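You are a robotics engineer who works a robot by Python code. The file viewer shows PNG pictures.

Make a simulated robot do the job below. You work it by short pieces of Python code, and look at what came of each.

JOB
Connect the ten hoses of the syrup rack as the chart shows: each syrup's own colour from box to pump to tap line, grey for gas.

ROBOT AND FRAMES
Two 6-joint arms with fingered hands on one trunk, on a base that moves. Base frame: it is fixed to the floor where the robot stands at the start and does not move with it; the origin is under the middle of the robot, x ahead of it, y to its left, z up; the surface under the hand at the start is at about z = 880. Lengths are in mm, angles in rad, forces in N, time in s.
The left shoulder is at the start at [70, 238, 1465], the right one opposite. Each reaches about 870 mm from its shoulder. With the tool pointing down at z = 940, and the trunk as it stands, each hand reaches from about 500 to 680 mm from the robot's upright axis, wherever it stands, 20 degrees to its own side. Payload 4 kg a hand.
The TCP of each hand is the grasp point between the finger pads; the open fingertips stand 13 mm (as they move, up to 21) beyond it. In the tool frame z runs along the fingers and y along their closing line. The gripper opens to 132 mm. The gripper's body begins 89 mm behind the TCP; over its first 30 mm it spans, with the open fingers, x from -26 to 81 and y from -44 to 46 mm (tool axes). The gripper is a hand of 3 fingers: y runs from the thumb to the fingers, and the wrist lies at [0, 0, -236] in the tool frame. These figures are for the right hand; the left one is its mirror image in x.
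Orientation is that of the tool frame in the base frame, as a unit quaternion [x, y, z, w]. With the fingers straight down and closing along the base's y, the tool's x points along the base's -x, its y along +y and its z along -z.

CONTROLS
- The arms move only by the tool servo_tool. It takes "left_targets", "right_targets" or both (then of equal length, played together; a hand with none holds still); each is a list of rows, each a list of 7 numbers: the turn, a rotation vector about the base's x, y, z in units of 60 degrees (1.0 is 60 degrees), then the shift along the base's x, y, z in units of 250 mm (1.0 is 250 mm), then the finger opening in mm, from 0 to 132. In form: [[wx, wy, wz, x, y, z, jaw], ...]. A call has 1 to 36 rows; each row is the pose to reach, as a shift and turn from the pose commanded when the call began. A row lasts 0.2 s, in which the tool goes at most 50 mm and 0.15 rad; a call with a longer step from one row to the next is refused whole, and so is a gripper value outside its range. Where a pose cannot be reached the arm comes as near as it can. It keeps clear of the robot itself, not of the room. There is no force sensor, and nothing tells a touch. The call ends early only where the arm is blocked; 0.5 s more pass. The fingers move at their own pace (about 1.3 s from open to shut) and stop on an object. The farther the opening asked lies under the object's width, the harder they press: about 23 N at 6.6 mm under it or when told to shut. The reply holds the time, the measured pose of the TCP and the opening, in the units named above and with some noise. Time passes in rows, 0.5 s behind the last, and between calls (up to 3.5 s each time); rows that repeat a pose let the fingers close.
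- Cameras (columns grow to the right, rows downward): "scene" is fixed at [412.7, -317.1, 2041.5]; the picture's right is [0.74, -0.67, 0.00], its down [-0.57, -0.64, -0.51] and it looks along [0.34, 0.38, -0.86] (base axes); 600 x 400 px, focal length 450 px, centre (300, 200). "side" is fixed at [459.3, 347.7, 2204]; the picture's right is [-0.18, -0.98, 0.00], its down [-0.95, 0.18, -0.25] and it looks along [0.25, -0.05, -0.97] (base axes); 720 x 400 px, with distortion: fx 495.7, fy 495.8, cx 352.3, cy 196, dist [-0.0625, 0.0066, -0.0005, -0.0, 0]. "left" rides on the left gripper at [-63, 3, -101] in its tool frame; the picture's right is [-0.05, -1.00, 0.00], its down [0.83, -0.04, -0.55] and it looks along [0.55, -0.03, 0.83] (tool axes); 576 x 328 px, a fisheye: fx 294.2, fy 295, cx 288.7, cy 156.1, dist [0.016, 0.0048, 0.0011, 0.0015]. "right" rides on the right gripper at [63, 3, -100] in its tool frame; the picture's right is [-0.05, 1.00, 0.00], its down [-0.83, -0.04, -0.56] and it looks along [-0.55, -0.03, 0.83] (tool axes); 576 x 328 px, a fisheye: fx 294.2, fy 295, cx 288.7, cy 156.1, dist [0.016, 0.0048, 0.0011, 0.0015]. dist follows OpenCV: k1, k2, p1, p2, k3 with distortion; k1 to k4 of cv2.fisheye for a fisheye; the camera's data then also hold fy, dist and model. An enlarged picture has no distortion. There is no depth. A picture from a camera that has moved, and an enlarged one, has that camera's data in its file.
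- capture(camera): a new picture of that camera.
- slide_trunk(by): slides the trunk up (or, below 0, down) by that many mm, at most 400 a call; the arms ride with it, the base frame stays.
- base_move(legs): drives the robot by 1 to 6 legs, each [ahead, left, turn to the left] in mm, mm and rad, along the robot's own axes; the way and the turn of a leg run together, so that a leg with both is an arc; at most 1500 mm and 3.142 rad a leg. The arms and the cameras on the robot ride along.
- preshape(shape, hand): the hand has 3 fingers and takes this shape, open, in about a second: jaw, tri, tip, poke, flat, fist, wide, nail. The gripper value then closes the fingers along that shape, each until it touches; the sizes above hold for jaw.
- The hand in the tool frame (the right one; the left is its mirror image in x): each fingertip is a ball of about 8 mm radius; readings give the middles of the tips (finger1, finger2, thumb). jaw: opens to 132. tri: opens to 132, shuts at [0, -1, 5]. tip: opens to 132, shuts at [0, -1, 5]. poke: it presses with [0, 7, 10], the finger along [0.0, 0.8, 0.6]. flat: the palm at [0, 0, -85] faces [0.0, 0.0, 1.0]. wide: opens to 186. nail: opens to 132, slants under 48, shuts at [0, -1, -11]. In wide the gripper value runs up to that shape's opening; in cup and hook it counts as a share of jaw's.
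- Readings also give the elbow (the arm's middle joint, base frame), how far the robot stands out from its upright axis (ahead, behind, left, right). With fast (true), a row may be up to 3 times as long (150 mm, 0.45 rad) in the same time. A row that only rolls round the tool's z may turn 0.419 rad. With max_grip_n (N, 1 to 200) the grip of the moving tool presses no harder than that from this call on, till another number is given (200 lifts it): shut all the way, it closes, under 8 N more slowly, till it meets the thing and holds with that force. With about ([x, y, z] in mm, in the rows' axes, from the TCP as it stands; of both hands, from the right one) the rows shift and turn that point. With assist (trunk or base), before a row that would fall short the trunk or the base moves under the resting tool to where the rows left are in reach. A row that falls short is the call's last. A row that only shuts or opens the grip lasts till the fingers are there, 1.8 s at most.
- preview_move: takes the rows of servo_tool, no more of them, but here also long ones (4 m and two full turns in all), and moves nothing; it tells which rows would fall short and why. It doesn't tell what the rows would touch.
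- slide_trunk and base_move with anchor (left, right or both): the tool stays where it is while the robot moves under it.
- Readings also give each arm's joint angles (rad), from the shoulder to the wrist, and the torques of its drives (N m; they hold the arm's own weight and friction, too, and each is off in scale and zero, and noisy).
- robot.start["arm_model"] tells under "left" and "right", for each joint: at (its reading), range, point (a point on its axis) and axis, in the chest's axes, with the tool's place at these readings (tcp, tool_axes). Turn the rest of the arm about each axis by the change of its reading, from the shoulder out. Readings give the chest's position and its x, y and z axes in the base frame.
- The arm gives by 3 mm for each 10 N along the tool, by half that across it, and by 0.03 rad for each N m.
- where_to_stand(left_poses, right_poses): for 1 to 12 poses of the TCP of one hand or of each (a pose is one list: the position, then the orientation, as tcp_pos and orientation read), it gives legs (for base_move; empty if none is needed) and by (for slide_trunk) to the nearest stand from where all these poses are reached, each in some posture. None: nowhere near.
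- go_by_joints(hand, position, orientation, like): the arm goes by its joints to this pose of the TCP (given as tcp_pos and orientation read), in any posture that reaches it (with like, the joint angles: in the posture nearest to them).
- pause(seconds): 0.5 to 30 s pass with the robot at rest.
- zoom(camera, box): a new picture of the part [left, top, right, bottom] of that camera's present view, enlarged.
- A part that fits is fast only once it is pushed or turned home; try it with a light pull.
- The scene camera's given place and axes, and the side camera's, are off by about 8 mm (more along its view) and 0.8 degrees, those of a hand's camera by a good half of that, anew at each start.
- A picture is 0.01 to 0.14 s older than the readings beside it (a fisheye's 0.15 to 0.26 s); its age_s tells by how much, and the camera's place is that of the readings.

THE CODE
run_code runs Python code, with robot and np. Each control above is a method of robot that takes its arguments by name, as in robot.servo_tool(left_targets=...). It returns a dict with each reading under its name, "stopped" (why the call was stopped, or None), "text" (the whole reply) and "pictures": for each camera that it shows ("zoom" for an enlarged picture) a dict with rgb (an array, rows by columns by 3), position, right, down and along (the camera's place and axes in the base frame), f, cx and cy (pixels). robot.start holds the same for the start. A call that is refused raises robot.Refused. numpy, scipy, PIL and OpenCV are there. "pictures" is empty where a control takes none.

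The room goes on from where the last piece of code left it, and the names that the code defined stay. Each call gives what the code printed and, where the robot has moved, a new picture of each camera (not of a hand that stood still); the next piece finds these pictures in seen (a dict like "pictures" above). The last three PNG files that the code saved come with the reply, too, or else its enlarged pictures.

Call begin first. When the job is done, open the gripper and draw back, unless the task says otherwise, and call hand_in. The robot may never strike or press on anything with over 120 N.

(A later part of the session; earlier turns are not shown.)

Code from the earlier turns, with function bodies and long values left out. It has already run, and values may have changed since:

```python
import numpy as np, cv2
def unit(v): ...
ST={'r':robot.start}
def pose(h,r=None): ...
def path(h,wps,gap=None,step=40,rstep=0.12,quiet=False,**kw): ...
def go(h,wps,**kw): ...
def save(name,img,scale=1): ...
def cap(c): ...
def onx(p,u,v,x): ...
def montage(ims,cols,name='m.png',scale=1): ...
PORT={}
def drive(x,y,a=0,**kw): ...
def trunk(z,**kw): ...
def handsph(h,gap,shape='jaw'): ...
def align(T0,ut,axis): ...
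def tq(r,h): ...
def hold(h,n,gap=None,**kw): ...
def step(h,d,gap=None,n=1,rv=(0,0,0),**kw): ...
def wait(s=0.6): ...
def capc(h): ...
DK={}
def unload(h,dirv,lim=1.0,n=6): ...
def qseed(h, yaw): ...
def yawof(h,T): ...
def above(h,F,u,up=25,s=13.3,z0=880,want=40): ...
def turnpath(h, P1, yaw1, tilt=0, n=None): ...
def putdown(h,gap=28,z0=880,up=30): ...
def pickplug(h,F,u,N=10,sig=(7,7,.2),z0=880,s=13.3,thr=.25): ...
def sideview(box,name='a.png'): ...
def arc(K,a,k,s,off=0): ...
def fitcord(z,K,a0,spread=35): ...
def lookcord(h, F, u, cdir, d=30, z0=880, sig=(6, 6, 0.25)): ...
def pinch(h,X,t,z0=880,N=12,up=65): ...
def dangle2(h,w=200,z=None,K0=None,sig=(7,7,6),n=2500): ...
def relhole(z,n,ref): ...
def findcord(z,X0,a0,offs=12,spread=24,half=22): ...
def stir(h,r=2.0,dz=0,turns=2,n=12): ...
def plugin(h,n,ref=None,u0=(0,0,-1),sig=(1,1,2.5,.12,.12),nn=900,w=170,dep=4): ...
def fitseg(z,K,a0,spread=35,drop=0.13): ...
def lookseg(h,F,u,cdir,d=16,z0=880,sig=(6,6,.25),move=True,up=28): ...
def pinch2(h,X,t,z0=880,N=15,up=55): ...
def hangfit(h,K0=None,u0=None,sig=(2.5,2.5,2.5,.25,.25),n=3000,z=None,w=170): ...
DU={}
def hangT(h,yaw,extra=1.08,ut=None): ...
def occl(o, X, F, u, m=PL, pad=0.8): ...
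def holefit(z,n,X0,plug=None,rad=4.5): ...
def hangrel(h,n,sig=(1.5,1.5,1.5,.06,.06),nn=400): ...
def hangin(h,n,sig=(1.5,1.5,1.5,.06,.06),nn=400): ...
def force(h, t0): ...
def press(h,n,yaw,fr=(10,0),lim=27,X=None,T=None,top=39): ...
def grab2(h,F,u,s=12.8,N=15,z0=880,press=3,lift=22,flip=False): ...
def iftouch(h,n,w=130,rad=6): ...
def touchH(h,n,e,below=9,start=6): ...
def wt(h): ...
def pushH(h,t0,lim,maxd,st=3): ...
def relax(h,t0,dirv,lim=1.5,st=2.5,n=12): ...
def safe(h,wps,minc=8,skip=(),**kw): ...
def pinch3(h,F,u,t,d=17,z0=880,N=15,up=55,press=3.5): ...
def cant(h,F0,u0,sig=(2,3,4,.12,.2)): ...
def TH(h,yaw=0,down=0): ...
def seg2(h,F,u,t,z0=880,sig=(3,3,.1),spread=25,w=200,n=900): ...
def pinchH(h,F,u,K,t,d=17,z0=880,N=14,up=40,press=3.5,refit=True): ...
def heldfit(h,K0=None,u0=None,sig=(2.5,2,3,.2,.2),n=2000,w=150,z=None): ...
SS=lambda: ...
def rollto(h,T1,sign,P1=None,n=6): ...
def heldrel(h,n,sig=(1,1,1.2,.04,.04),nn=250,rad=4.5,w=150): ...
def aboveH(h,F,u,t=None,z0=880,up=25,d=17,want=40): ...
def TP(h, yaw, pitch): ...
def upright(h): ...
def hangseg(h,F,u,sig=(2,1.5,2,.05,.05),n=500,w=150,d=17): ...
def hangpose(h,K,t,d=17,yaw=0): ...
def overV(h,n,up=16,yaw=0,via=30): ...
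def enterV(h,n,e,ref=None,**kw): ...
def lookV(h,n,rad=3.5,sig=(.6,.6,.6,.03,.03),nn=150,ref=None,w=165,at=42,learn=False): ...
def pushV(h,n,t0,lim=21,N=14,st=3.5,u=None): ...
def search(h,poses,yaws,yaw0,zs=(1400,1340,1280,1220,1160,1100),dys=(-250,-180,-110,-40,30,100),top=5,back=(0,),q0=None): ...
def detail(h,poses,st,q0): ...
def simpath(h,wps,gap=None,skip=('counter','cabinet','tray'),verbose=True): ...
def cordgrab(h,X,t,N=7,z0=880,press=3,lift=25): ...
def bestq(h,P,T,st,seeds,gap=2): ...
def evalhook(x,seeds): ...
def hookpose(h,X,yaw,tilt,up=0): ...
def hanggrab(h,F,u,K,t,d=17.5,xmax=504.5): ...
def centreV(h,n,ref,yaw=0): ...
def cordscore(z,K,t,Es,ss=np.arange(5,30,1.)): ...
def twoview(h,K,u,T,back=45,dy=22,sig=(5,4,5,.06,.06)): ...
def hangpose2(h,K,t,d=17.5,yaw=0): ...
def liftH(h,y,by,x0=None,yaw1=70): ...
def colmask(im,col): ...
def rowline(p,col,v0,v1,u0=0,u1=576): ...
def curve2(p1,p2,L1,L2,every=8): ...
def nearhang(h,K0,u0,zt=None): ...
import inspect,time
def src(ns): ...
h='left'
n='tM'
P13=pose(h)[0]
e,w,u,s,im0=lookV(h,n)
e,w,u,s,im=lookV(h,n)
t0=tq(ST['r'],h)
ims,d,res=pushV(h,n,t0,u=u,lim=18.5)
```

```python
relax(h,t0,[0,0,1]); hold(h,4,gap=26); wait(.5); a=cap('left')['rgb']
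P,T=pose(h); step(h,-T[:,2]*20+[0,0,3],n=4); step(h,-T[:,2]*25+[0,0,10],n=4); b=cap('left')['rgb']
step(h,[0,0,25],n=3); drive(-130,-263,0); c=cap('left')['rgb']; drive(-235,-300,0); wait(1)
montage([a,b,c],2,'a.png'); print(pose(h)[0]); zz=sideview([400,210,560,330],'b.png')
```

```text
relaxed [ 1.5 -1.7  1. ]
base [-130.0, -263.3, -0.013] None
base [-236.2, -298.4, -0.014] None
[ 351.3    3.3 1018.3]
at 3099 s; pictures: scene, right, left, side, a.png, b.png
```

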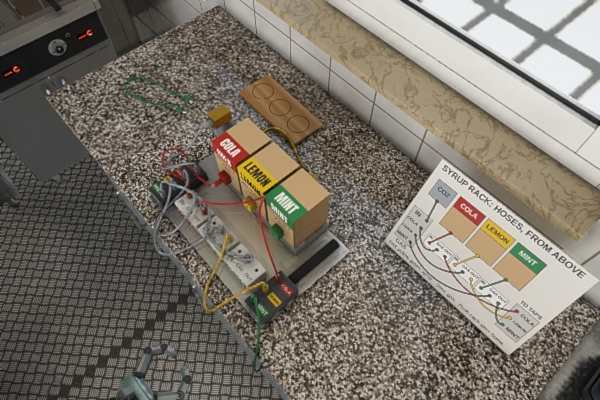

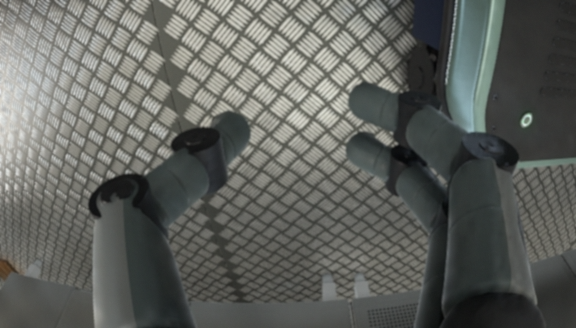

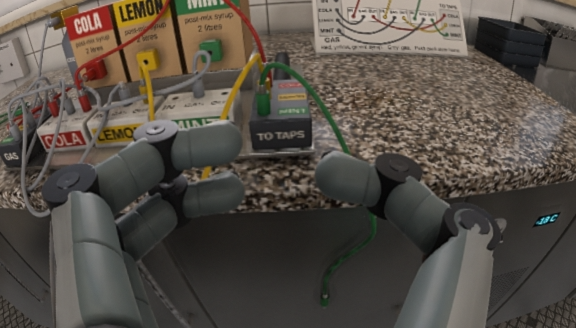

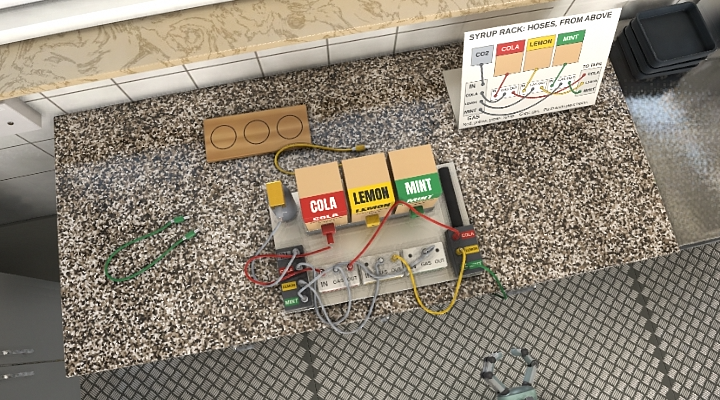

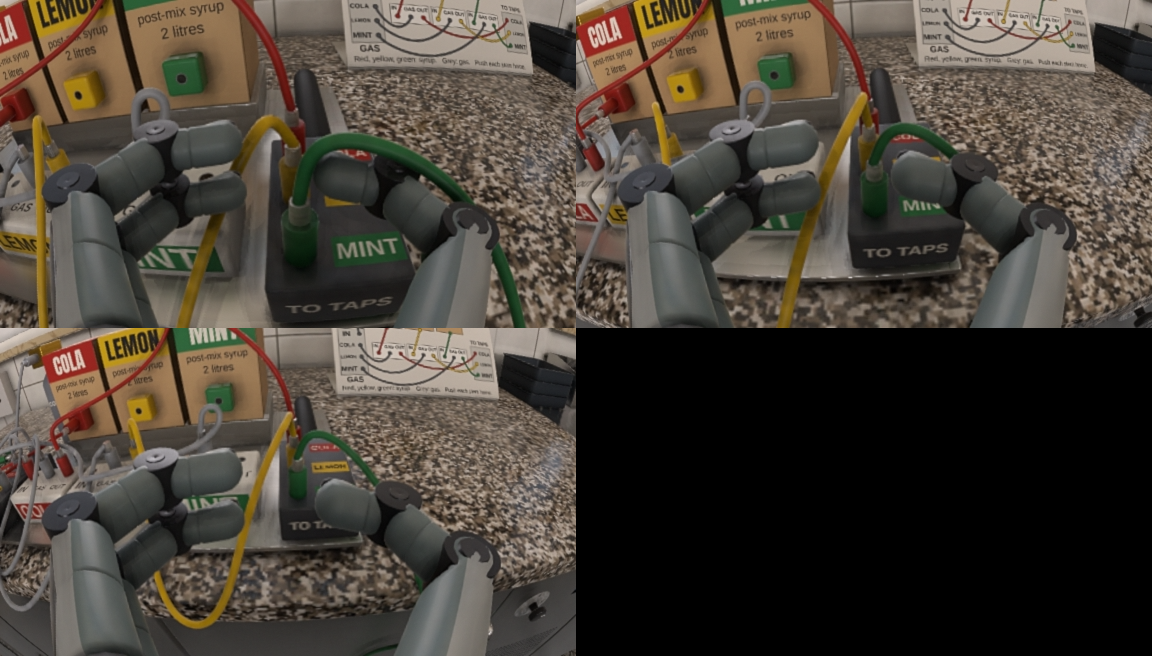

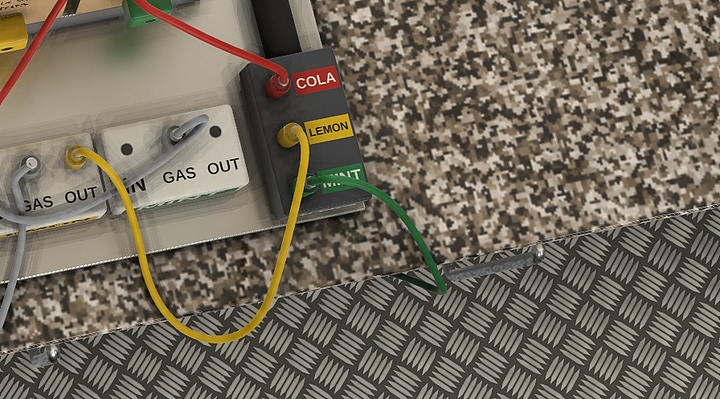

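```python
p1=capc(h); print([onx(p1,326,290,x) for x in (470,495)])
y=-45
drive(-235,y-290,0); go(h,[([365,y,915],TH(h))],step=20,gap=22); trunk(965); wait(1); p1=capc(h); print(pose(h)[0]); save('a.png',p1['rgb'],2)
```

```text
[array([470. , -35.4, 678. ]), array([495. , -39.3, 631. ])]
base [-232.4, -335.9, -0.011] None
[361.7 -46.1 717.4]
at 3106 s; pictures: scene, right, left, side, a.png
```

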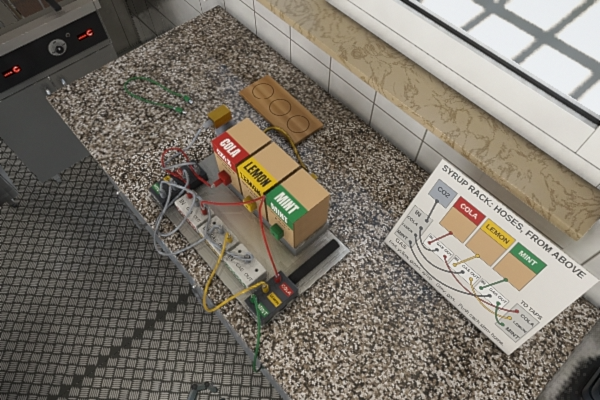

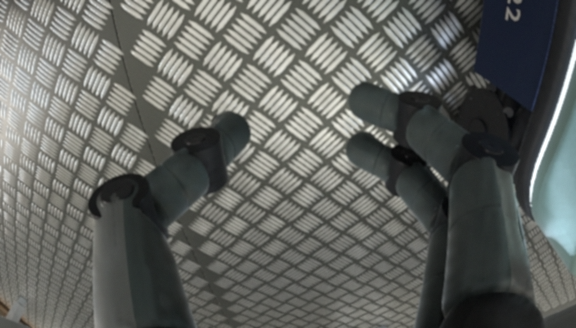

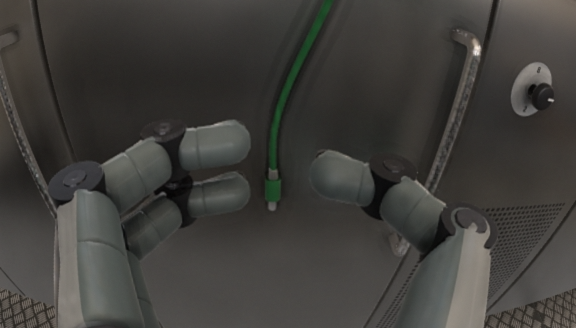

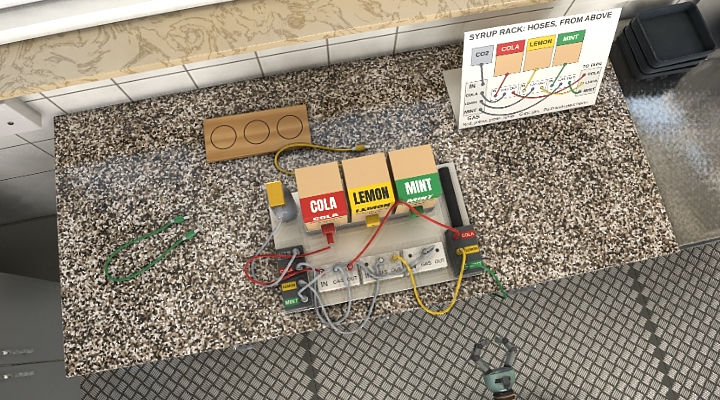

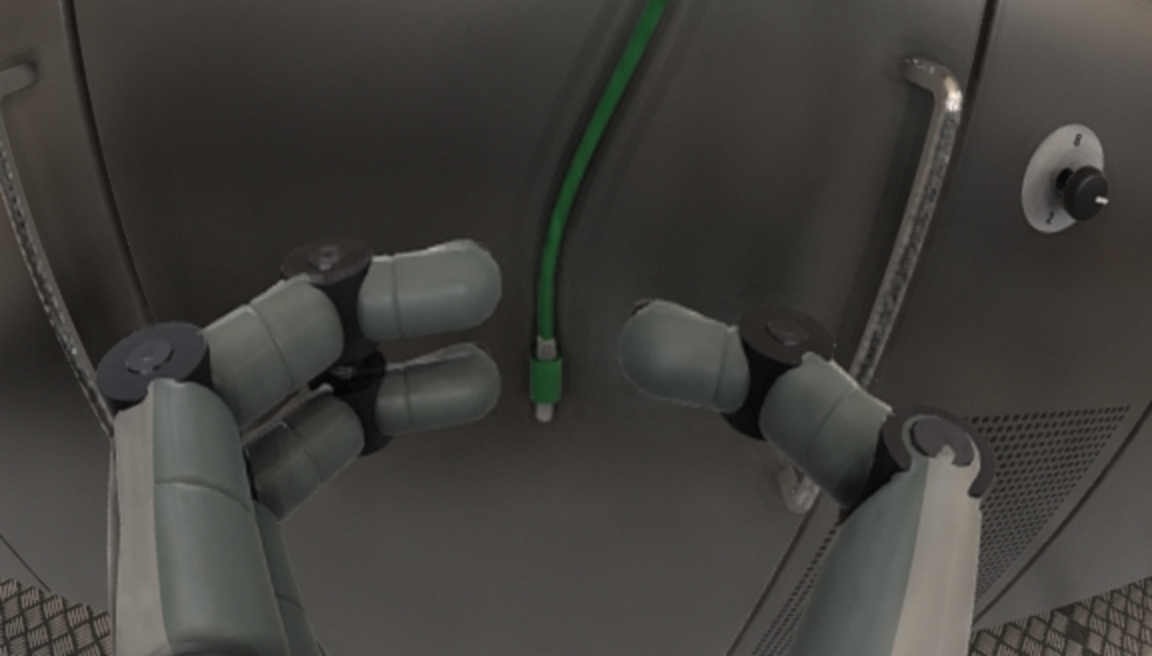

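```python
Kh=onx(p1,273,169,495); tp=onx(p1,272,210,497); print(Kh,tp,np.linalg.norm(tp-Kh))
F,u,K,t=nearhang(h,Kh,unit(tp-Kh))
```

```text
[495.  -40.4 612.3] [497.  -40.1 554.7] 57.624395612028756
hangseg K [497.3 -42.1 609.8] u [-0.05, 0.0, -1.0] 0.417 t [0.05, 0.06, 1.0] 0.36 tool [37.3 -2.6 56.3]
hangseg K [497.7 -42.5 607.8] u [-0.07, 0.0, -1.0] 0.431 t [0.07, 0.06, 1.0] 0.32 tool [17.2 -0.2 19.9]
at 3113 s; pictures: scene, right, left, side, a.png
```

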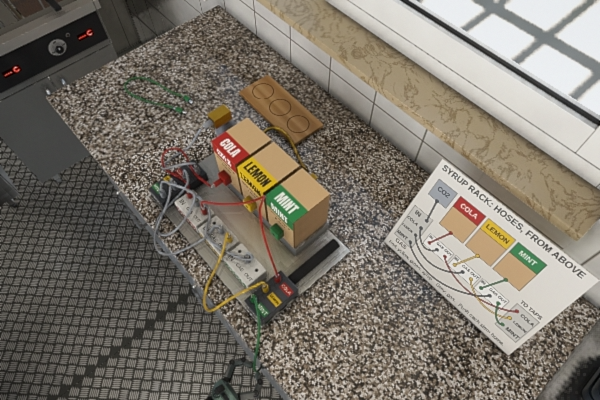

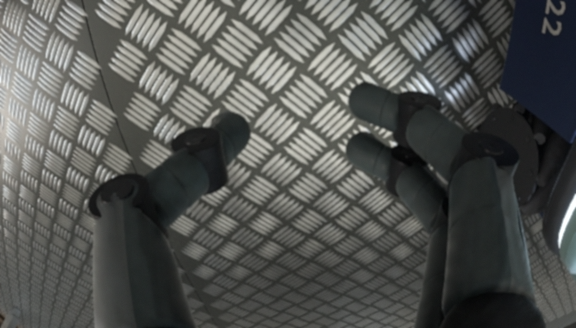

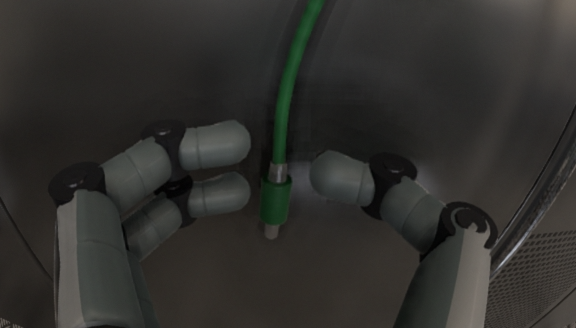

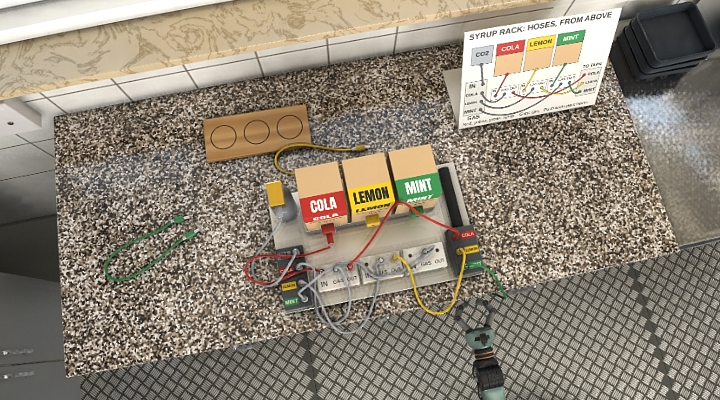

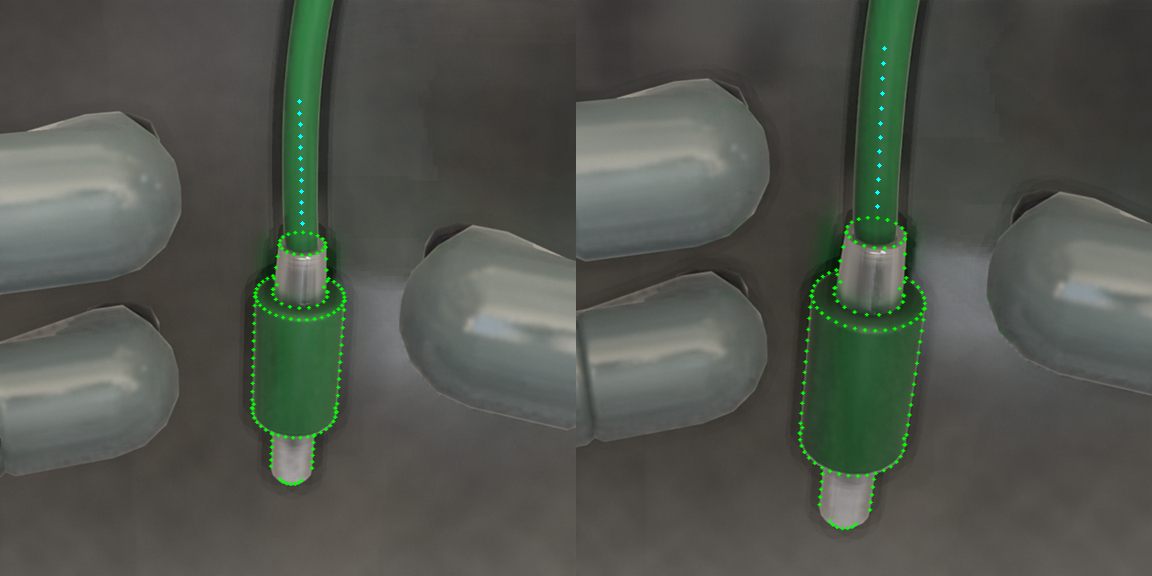

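```python
im0=hanggrab(h,F,u,K,t,d=15.5,xmax=505)
tip,uu,s,im,z=heldfit(h,[16,-5,-11],[1,0,0]); montage([im0,im],2,'a.png')
```

```text
hangseg K [497.7 -42.5 608.4] u [-0.07, 0.0, -1.0] 0.409 t [0.07, 0.06, 1.0] 0.27 tool [15.1 -0.2  2.7]
force [-1.5  0.6 -0.1] [505.6 -43.3 626.5]
[[-12.0, 0.0, -11.9], [12.1, 5.1, -10.0], [0.2, -6.4, -12.6]]
hang K [ 19.2  -4.3 -10.7] u tool [0.932, -0.003, 0.361] tip [442.8 -50.7 571.4] lean [21.6 -3.4] 0.057
at 3122 s; pictures: scene, left, side, a.png
```

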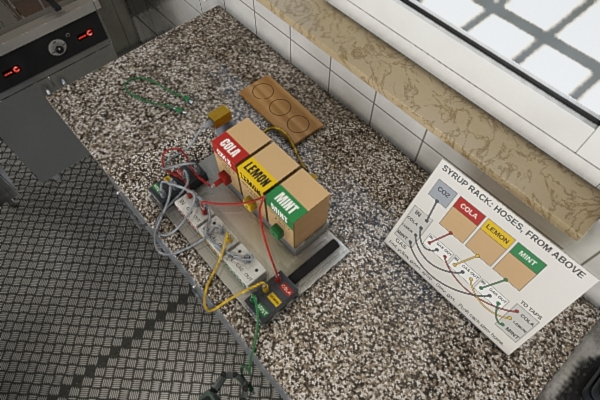

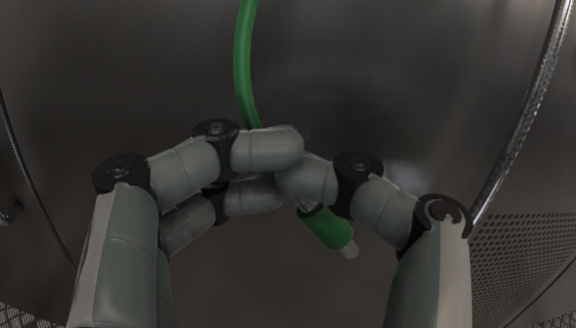

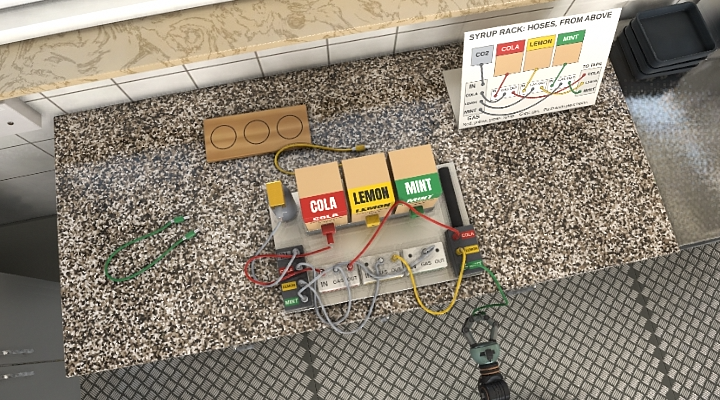

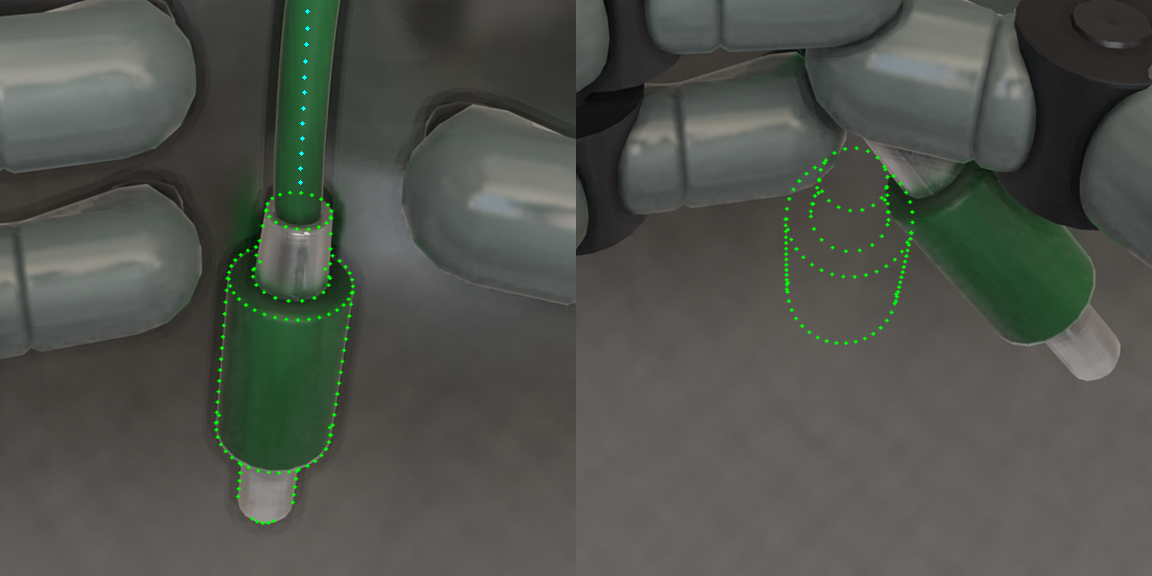

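```python
go(h,[([495,-43,626],TH(h))],step=10); hold(h,5,gap=22); step(h,[-20,0,0],n=3); wait(2)
F,u,K,t,s,im=hangseg(h,F,u,sig=(3,5,3,.1,.1),n=2500); save('a.png',im)
```

```text
hangseg K [497.8 -39.  608.3] u [-0.1, -0.07, -0.99] 0.432 t [0.1, 0.05, 0.99] 0.36 tool [18.4  4.6 22.6]
at 3130 s; pictures: scene, left, side, a.png
```

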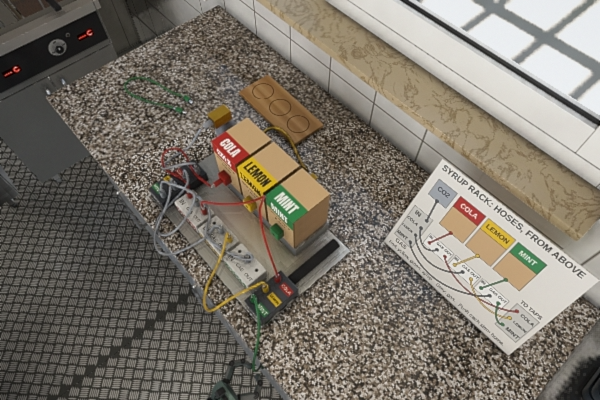

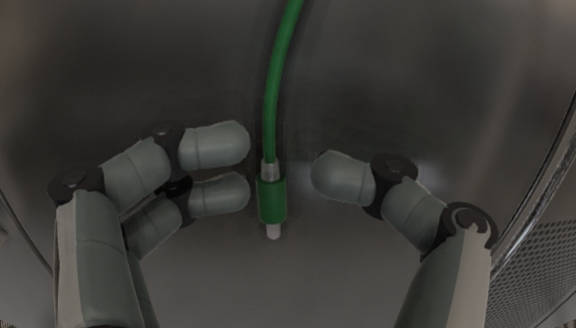

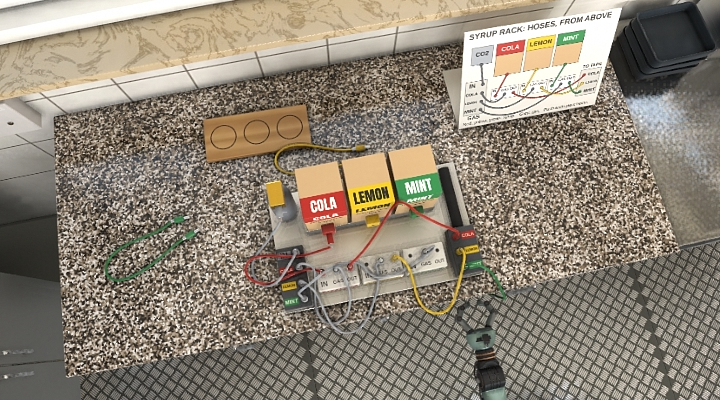

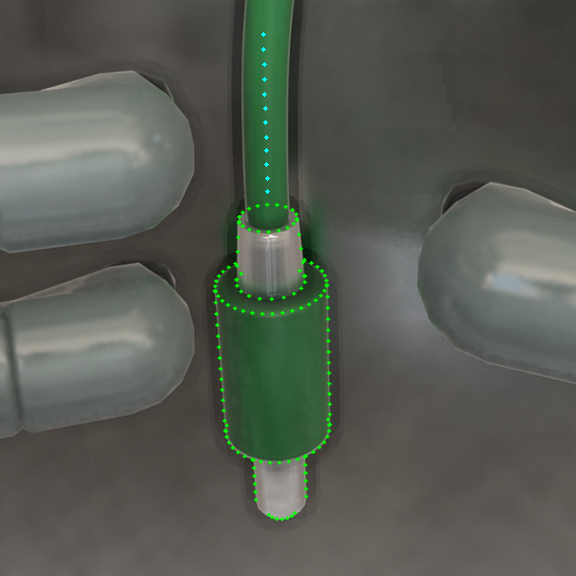

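```python
print(hangpose(h,K,t,15.5))
P,T=hangpose(h,K,t,15.5); T=TH(h); P[0]=509
go(h,[(P-[14,0,0],T)],gap=14,step=8)
F,u,K,t,s,im0=hangseg(h,F,u,sig=(1.5,1,1.5,.04,.04),n=300); P2,_=hangpose(h,K,t,15.5); P[1:]=P2[1:]
t0=tq(ST['r'],h); path(h,[(P,T)],step=4); print('force',force(h,t0),pose(h)[0])
r=hold(h,7,gap=0,max_grip_n=14); step(h,[-25,0,3],n=4); r=step(h,[-45,0,12],n=4); print(r[h+'_fingertips']); wait(1)
tip,uu,s,im,z=heldfit(h,[16,-5,-11],[1,0,0]); montage([im0,im],2,'a.png')
```

```text
(array([510.7, -38.2, 623.7]), array([[-0.,  0.,  1.],
       [-0.,  1., -0.],
       [-1., -0., -0.]]))
hangseg K [498.7 -38.1 608.4] u [-0.1, -0.07, -0.99] 0.37 t [0.1, 0.05, 0.99] 0.3 tool [14.6 -1.5  3.4]
force [-3.7  1.9  0.2] [509.2 -38.6 624.8]
[[-11.7, 3.4, -9.8], [12.3, 5.3, -10.0], [0.4, -10.3, -11.7]]
hang K [17.9 -5.1 -7.4] u tool [0.986, -0.159, -0.051] tip [429.6 -50.2 571.5] lean [-2.8 -9.5] 0.361
at 3138 s; pictures: scene, left, side, a.png
```

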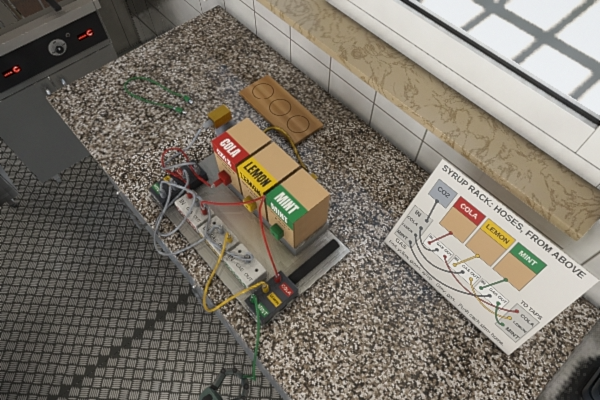

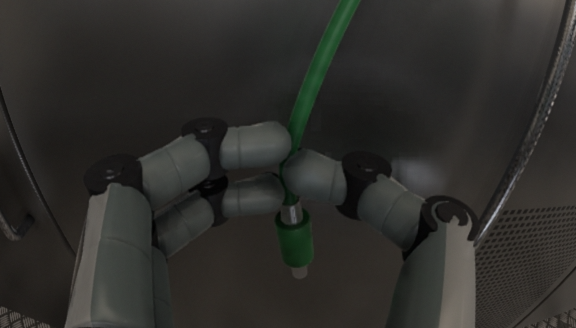

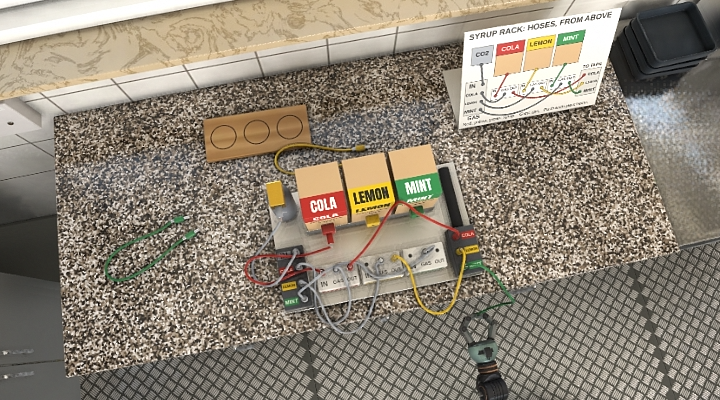

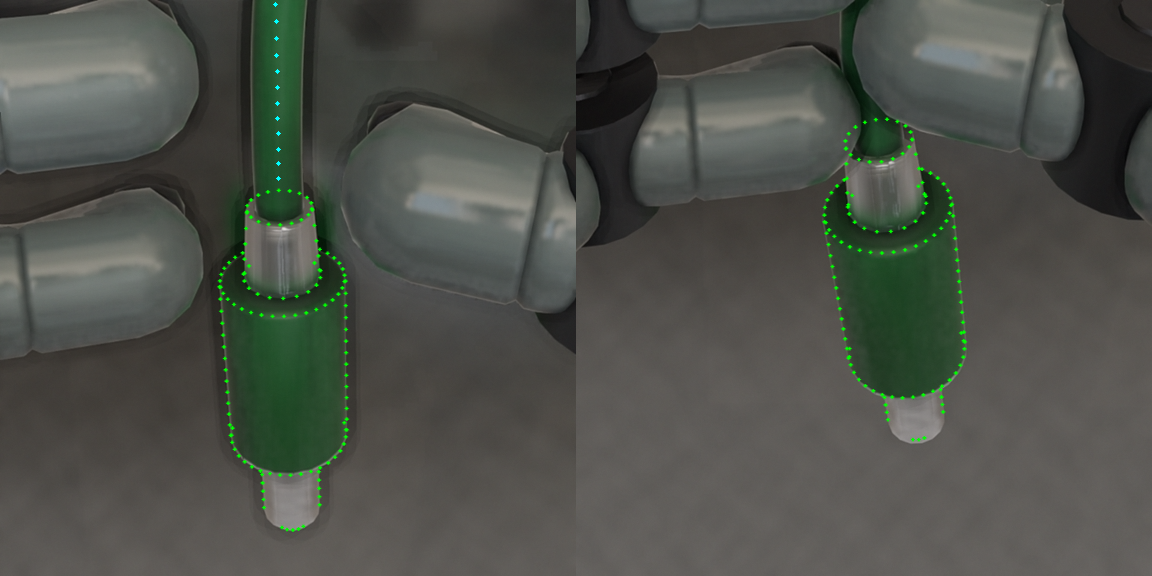

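```python
r=hold(h,4,gap=0,max_grip_n=23); wait(4); print(ST['r'][h+'_fingertips'])
tip,uu,s,im0,z=heldfit(h,sig=(1.5,1.5,2,.1,.1),n=1200)
wait(5); tip,uu,s,im,z=heldfit(h,sig=(1,1,1.5,.05,.05),n=600); montage([im0,im],2,'a.png'); print(ST['r'][h+'_fingertips'])
```

```text
[[-11.7, 3.4, -9.8], [12.5, 5.3, -10.9], [0.6, -8.8, -12.5]]
hang K [18.2 -6.1 -7.9] u tool [0.967, -0.245, -0.064] tip [428.5 -55.6 572.1] lean [ -3.5 -14.5] 0.41
hang K [18.2 -6.2 -7.9] u tool [0.965, -0.252, -0.068] tip [428.2 -56.1 572.2] lean [ -3.8 -14.9] 0.395
[[-11.7, 3.4, -9.8], [12.5, 5.3, -10.9], [0.6, -8.8, -12.5]]
at 3148 s; pictures: scene, side, a.png
```

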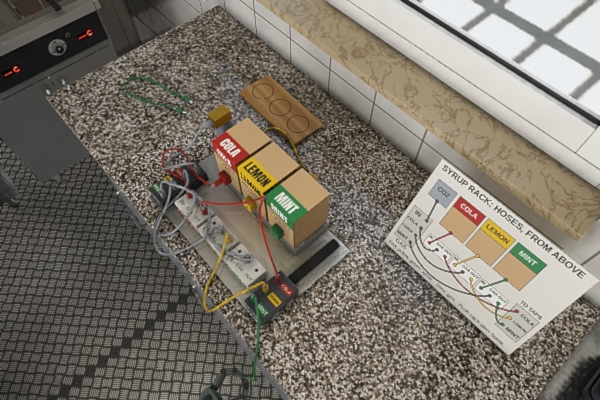

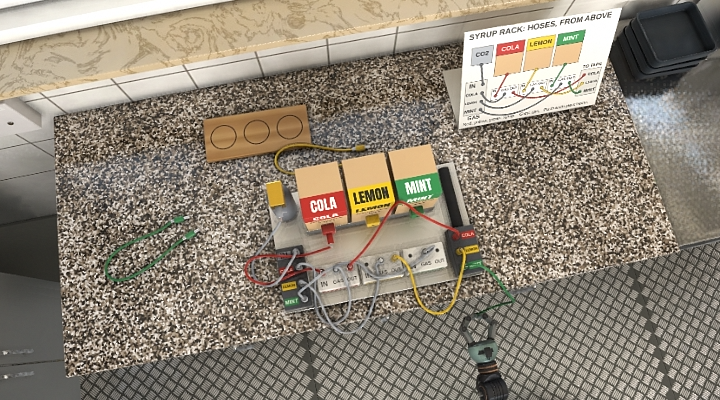

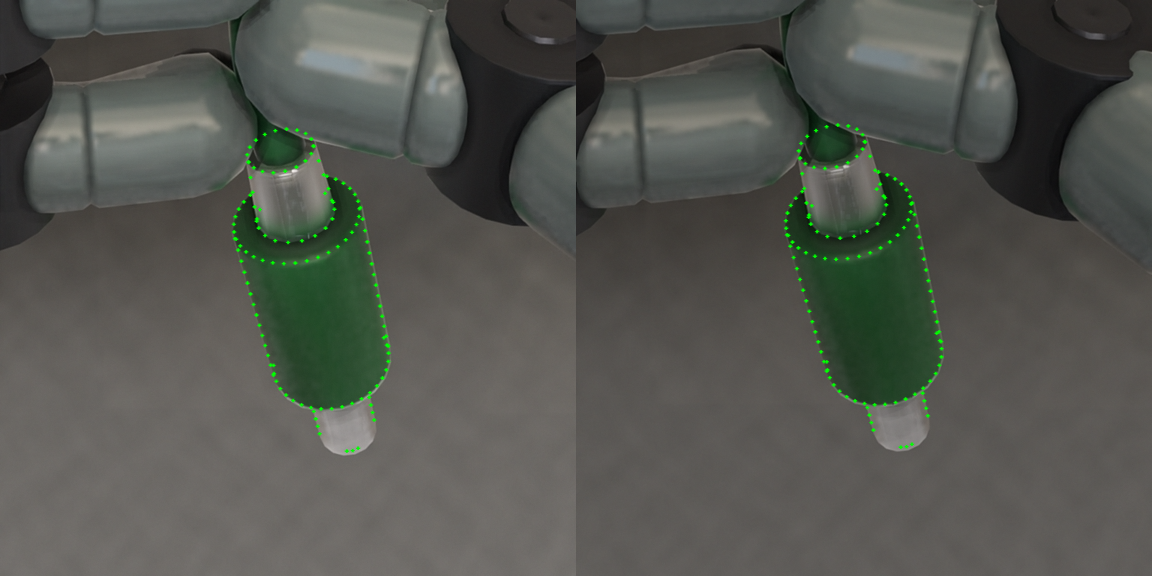

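```python
y=pose(h)[0][1]
go(h,[([400,y,700],TH(h))],step=15); trunk(1040); a=cap('left')['rgb']; trunk(1160); b=cap('left')['rgb']
go(h,[([390,y,1060],TH(h))],step=20); wait(1.5); c=cap('left')['rgb']
tip,uu,s,im,z=heldfit(h,sig=(1,1,1.5,.08,.08),n=800)
montage([a,b,c],2,'a.png'); save('b.png',im); print(pose(h)[0])
```

```text
hang K [17.7 -6.3 -7.9] u tool [0.963, -0.262, -0.054] tip [377.3 -55.6 990.7] lean [ -3.3 -14.9] 0.434
[ 388.3  -36.  1058.5]
at 3158 s; pictures: scene, right, left, side, a.png, b.png
```

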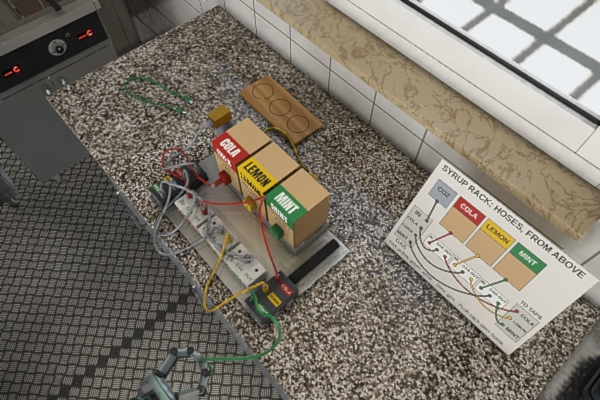

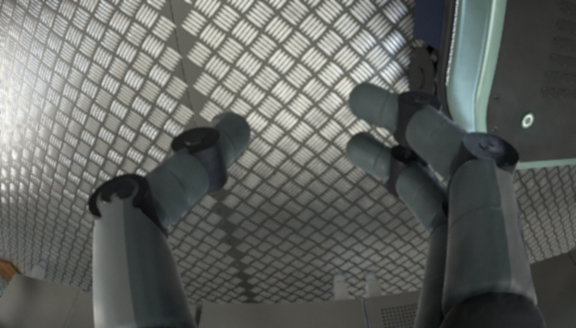

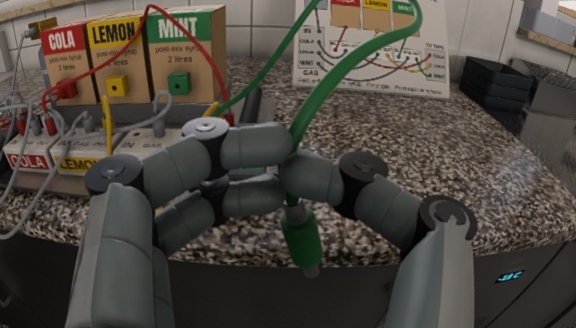

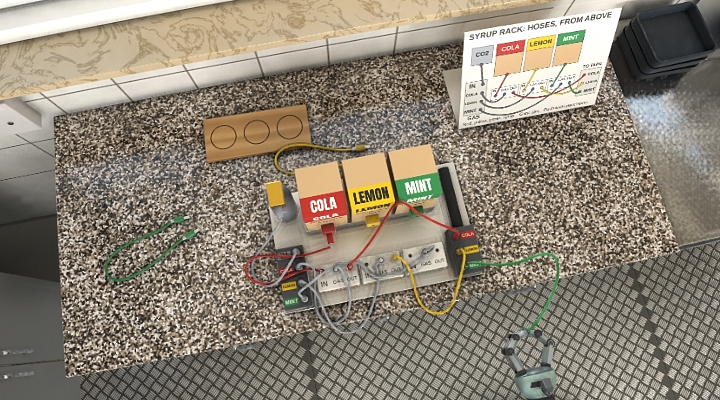

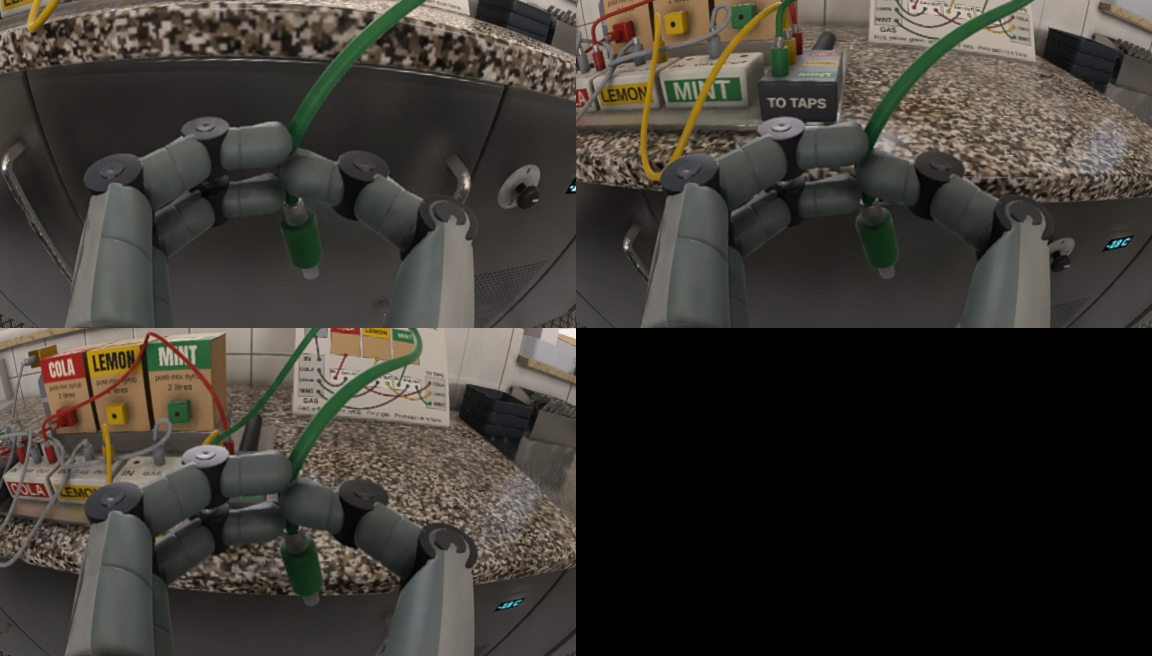

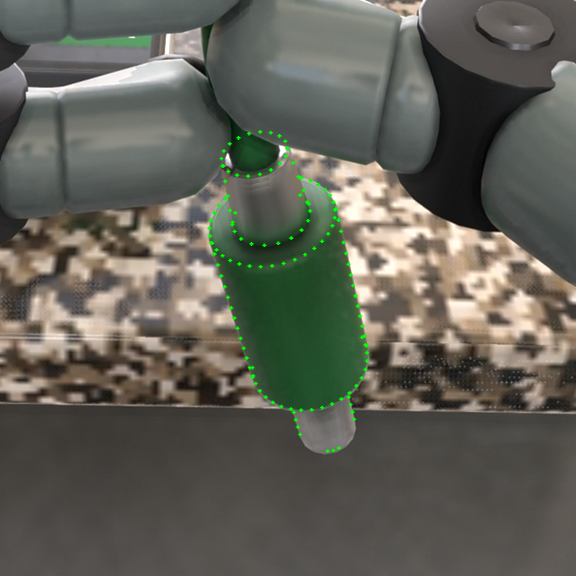

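```python
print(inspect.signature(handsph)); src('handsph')
S=handsph(h,0); print(type(S), np.array(S[0]).shape if isinstance(S,tuple) else np.array(S).shape)
print(np.round(np.array(S),0).tolist() if not isinstance(S,tuple) else (np.round(S[0]).tolist(),S[1]))
```

```text
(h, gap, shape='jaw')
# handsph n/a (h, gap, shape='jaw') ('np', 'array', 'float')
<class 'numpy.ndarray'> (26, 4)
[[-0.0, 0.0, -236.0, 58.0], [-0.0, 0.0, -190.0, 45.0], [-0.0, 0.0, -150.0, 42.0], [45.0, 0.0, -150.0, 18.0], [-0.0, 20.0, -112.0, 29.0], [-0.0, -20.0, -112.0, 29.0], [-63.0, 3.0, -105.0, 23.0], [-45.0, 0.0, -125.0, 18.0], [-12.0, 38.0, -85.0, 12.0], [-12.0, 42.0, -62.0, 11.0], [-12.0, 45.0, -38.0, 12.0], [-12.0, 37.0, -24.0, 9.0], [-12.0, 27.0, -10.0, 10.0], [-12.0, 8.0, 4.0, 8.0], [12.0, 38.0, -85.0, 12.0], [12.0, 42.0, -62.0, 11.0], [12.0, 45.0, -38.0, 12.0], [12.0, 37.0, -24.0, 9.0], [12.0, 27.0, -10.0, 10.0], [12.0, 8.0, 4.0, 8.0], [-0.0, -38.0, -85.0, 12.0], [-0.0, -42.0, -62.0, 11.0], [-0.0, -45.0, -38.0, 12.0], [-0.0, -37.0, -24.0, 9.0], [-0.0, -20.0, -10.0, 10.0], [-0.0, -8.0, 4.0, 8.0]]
at 3158 s; pictures: none, as the robot has not moved
```

```python
def nailsph(gap=0):
    L=[(6+gap/2,-11,8),(13+gap*.48,-12,8.5),(20+gap*.45,-14,9),(26+gap*.42,-17,9.5),(32+gap*.4,-20,10),(41+gap*.33,-32,10),(48+gap*.26,-45,12),(46+gap*.2,-55,11),(44+gap*.13,-65,11),(41,-75,11),(38,-85,12)]
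    S=[[x,y,z,r] for y,z,r in L for x in(-12,12)]+[[0,-y-2,z,r+1] for y,z,r in L]
    return np.array(S+handsph(h,0)[:8].tolist())
def plugclear(P,T,names,gap=0):
    S=nailsph(gap); W=P+S[:,:3]@T.T; out={}
    for m in names:
        c=[(PORT[m]+[0,0,z],7.9) for z in (0,6,12,18)]+[(PORT[m]+[0,0,z],4.8) for z in (26,31.5)]
        out[m]=round(min((np.linalg.norm(W-X,axis=1)-S[:,3]-r).min() for X,r in c),1)
    return out
n='mO'
for yaw in (20,10,0,-10,-20,-30):
    T=align(TH(h,yaw),DU[h],np.array([0,0,-1.])); P=PORT[n]+[0,0,-16-3]-T@(DK[h]+52*DU[h])
    print(yaw,P,T[:,2].round(2),plugclear(P,T,['mG','tM','tL','tC']),plugclear(P,T,['mG','tM','tL','tC'],22))
```

```text
20 [621.6  92.7 987.6] [0.9 0.3 0.1] {'mG': np.float64(12.0), 'tM': np.float64(-5.7), 'tL': np.float64(-7.4), 'tC': np.float64(22.0)} {'mG': np.float64(10.4), 'tM': np.float64(-5.7), 'tL': np.float64(-8.2), 'tC': np.float64(14.6)}
10 [622.1  91.6 987.6] [1.  0.2 0.1] {'mG': np.float64(8.6), 'tM': np.float64(-4.3), 'tL': np.float64(-0.3), 'tC': np.float64(26.7)} {'mG': np.float64(7.2), 'tM': np.float64(-5.6), 'tL': np.float64(-3.8), 'tC': np.float64(20.6)}
0 [622.5  90.4 987.6] [ 1.  -0.   0.1] {'mG': np.float64(5.0), 'tM': np.float64(1.0), 'tL': np.float64(7.2), 'tC': np.float64(32.0)} {'mG': np.float64(4.3), 'tM': np.float64(-2.5), 'tL': np.float64(1.4), 'tC': np.float64(27.4)}
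-10 [622.6  89.2 987.6] [ 1.  -0.2  0.1] {'mG': np.float64(2.6), 'tM': np.float64(5.0), 'tL': np.float64(14.0), 'tC': np.float64(37.7)} {'mG': np.float64(3.0), 'tM': np.float64(-0.2), 'tL': np.float64(8.3), 'tC': np.float64(34.1)}
-20 [622.5  88.  987.6] [ 0.9 -0.3  0.1] {'mG': np.float64(2.1), 'tM': np.float64(10.7), 'tL': np.float64(20.3), 'tC': np.float64(43.1)} {'mG': np.float64(3.9), 'tM': np.float64(5.2), 'tL': np.float64(13.3), 'tC': np.float64(39.5)}
-30 [622.2  86.8 987.6] [ 0.9 -0.5  0.1] {'mG': np.float64(3.5), 'tM': np.float64(19.5), 'tL': np.float64(25.1), 'tC': np.float64(47.2)} {'mG': np.float64(6.7), 'tM': np.float64(14.6), 'tL': np.float64(19.5), 'tC': np.float64(44.6)}
at 3158 s; pictures: none, as the robot has not moved
```

```python
go(h,[([390,-40,1090],TH(h))],step=15)
drive(-130,-260,0); a=cap('left')['rgb']; drive(-25,-205,0); wait(1); print(pose(h)[0])
e,w,u,s,im=overV(h,n,up=45,yaw=-8,via=25); save('a.png',im); zz=sideview([400,210,560,330],'b.png')
```

```text
base [-126.7, -263.8, -0.009] None
base [-29.6, -198.0, -0.011] None
[ 596.4   92.  1092.7]
hang K [17.2 -6.2 -8.5] u tool [0.961, -0.269, -0.071] tip [ 583.1   72.1 1024.2] lean [ -4.2 -15.5] 0.471
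hang K [17.5 -6.5 -8.6] u tool [0.957, -0.28, -0.071] tip [615.5  88.8 979.5] lean [-0.1 -0.6] 0.371
   hole-tip [  0.4   1.5 -48.3] if touching [-26.9   1.1   0. ] ring 0.46 seen 1.0 dX [0.4 1.3 0. ]
at 3168 s; pictures: scene, right, left, side, a.png, b.png
```

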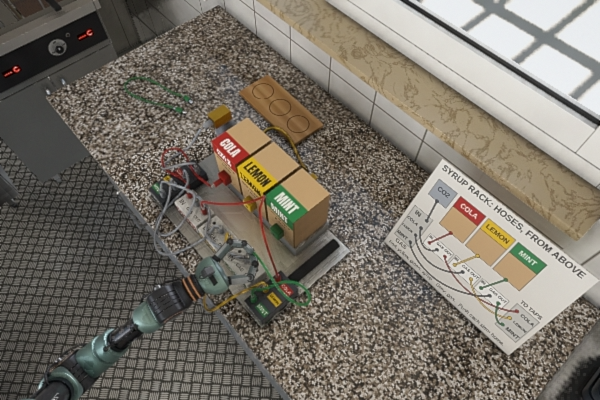

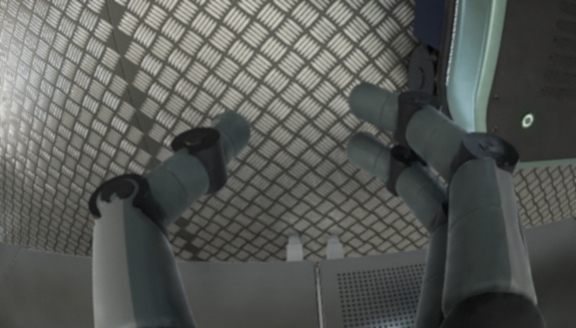

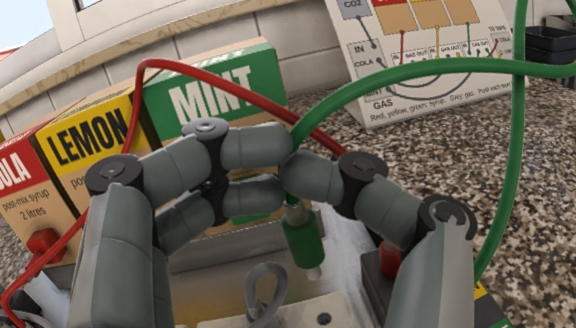

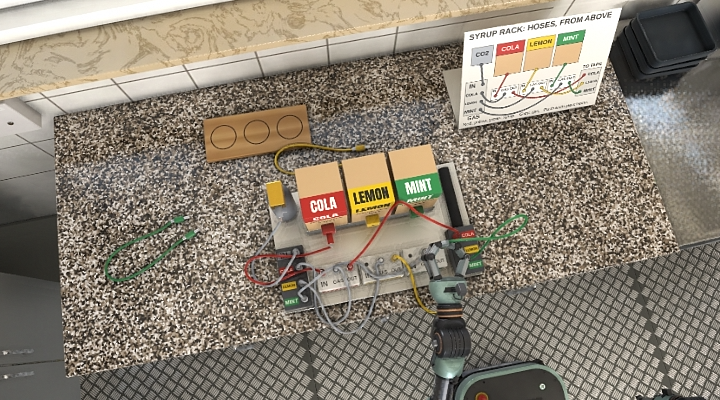

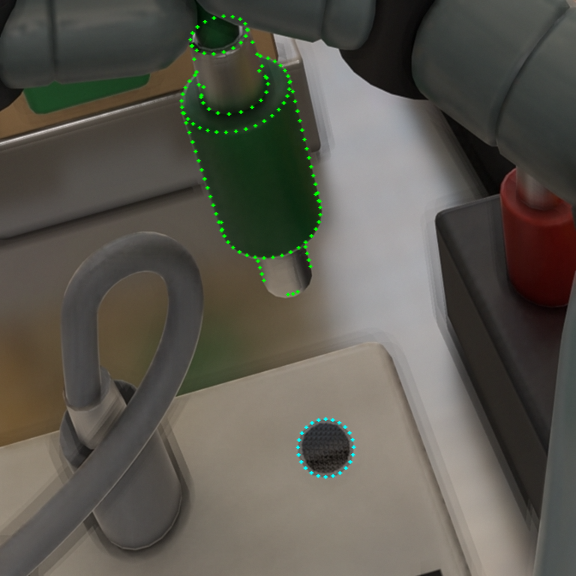

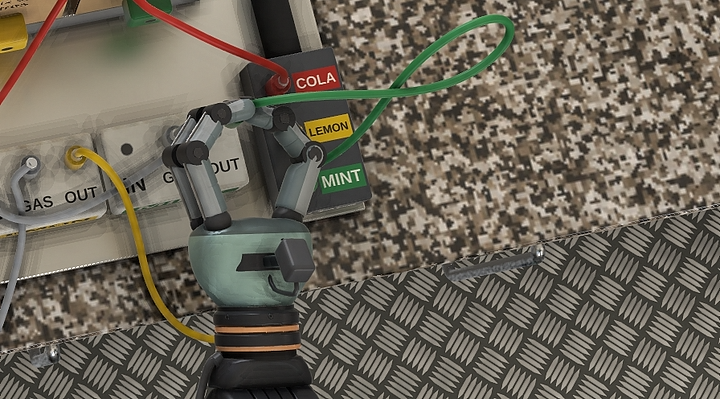

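```python
t0=tq(ST['r'],h)
step(h,[e[0],e[1],e[2]+14],n=6); print(force(h,t0))
e,w,u,s,im0=lookV(h,n); e13=e.copy(); P13=pose(h)[0]
if s>.2 and np.linalg.norm(e[:2])<5 and np.linalg.norm(u[:2])<.06:
    step(h,e+[0,0,6],n=3); print(force(h,t0))
    e,w,u,s,im=lookV(h,n); montage([im0,im],2,'a.png')
else: save('a.png',im0)
```

```text
[1.6 1.2 0.9]
hang K [17.4 -6.4 -8.7] u tool [0.958, -0.28, -0.068] tip [614.5  89.7 944.6] lean [ 0.1 -0.6] 0.4
   hole-tip [  0.3   1.8 -13.5] if touching [-9.2  1.6  0. ] ring 0.39 seen 1.0 dX [-0.8  2.4  0. ]
[1.7 0.9 2.9]
hang K [17.3 -6.5 -8.8] u tool [0.958, -0.27, -0.093] tip [613.4  91.5 938.7] lean [-1.4 -0. ] 0.423
   hole-tip [ 1.4 -1.1 -7.6] if touching [-4.1 -1.1  0. ] ring 0.33 seen 0.68 dX [-0.8  1.2  0. ]
at 3172 s; pictures: scene, left, side, a.png
```

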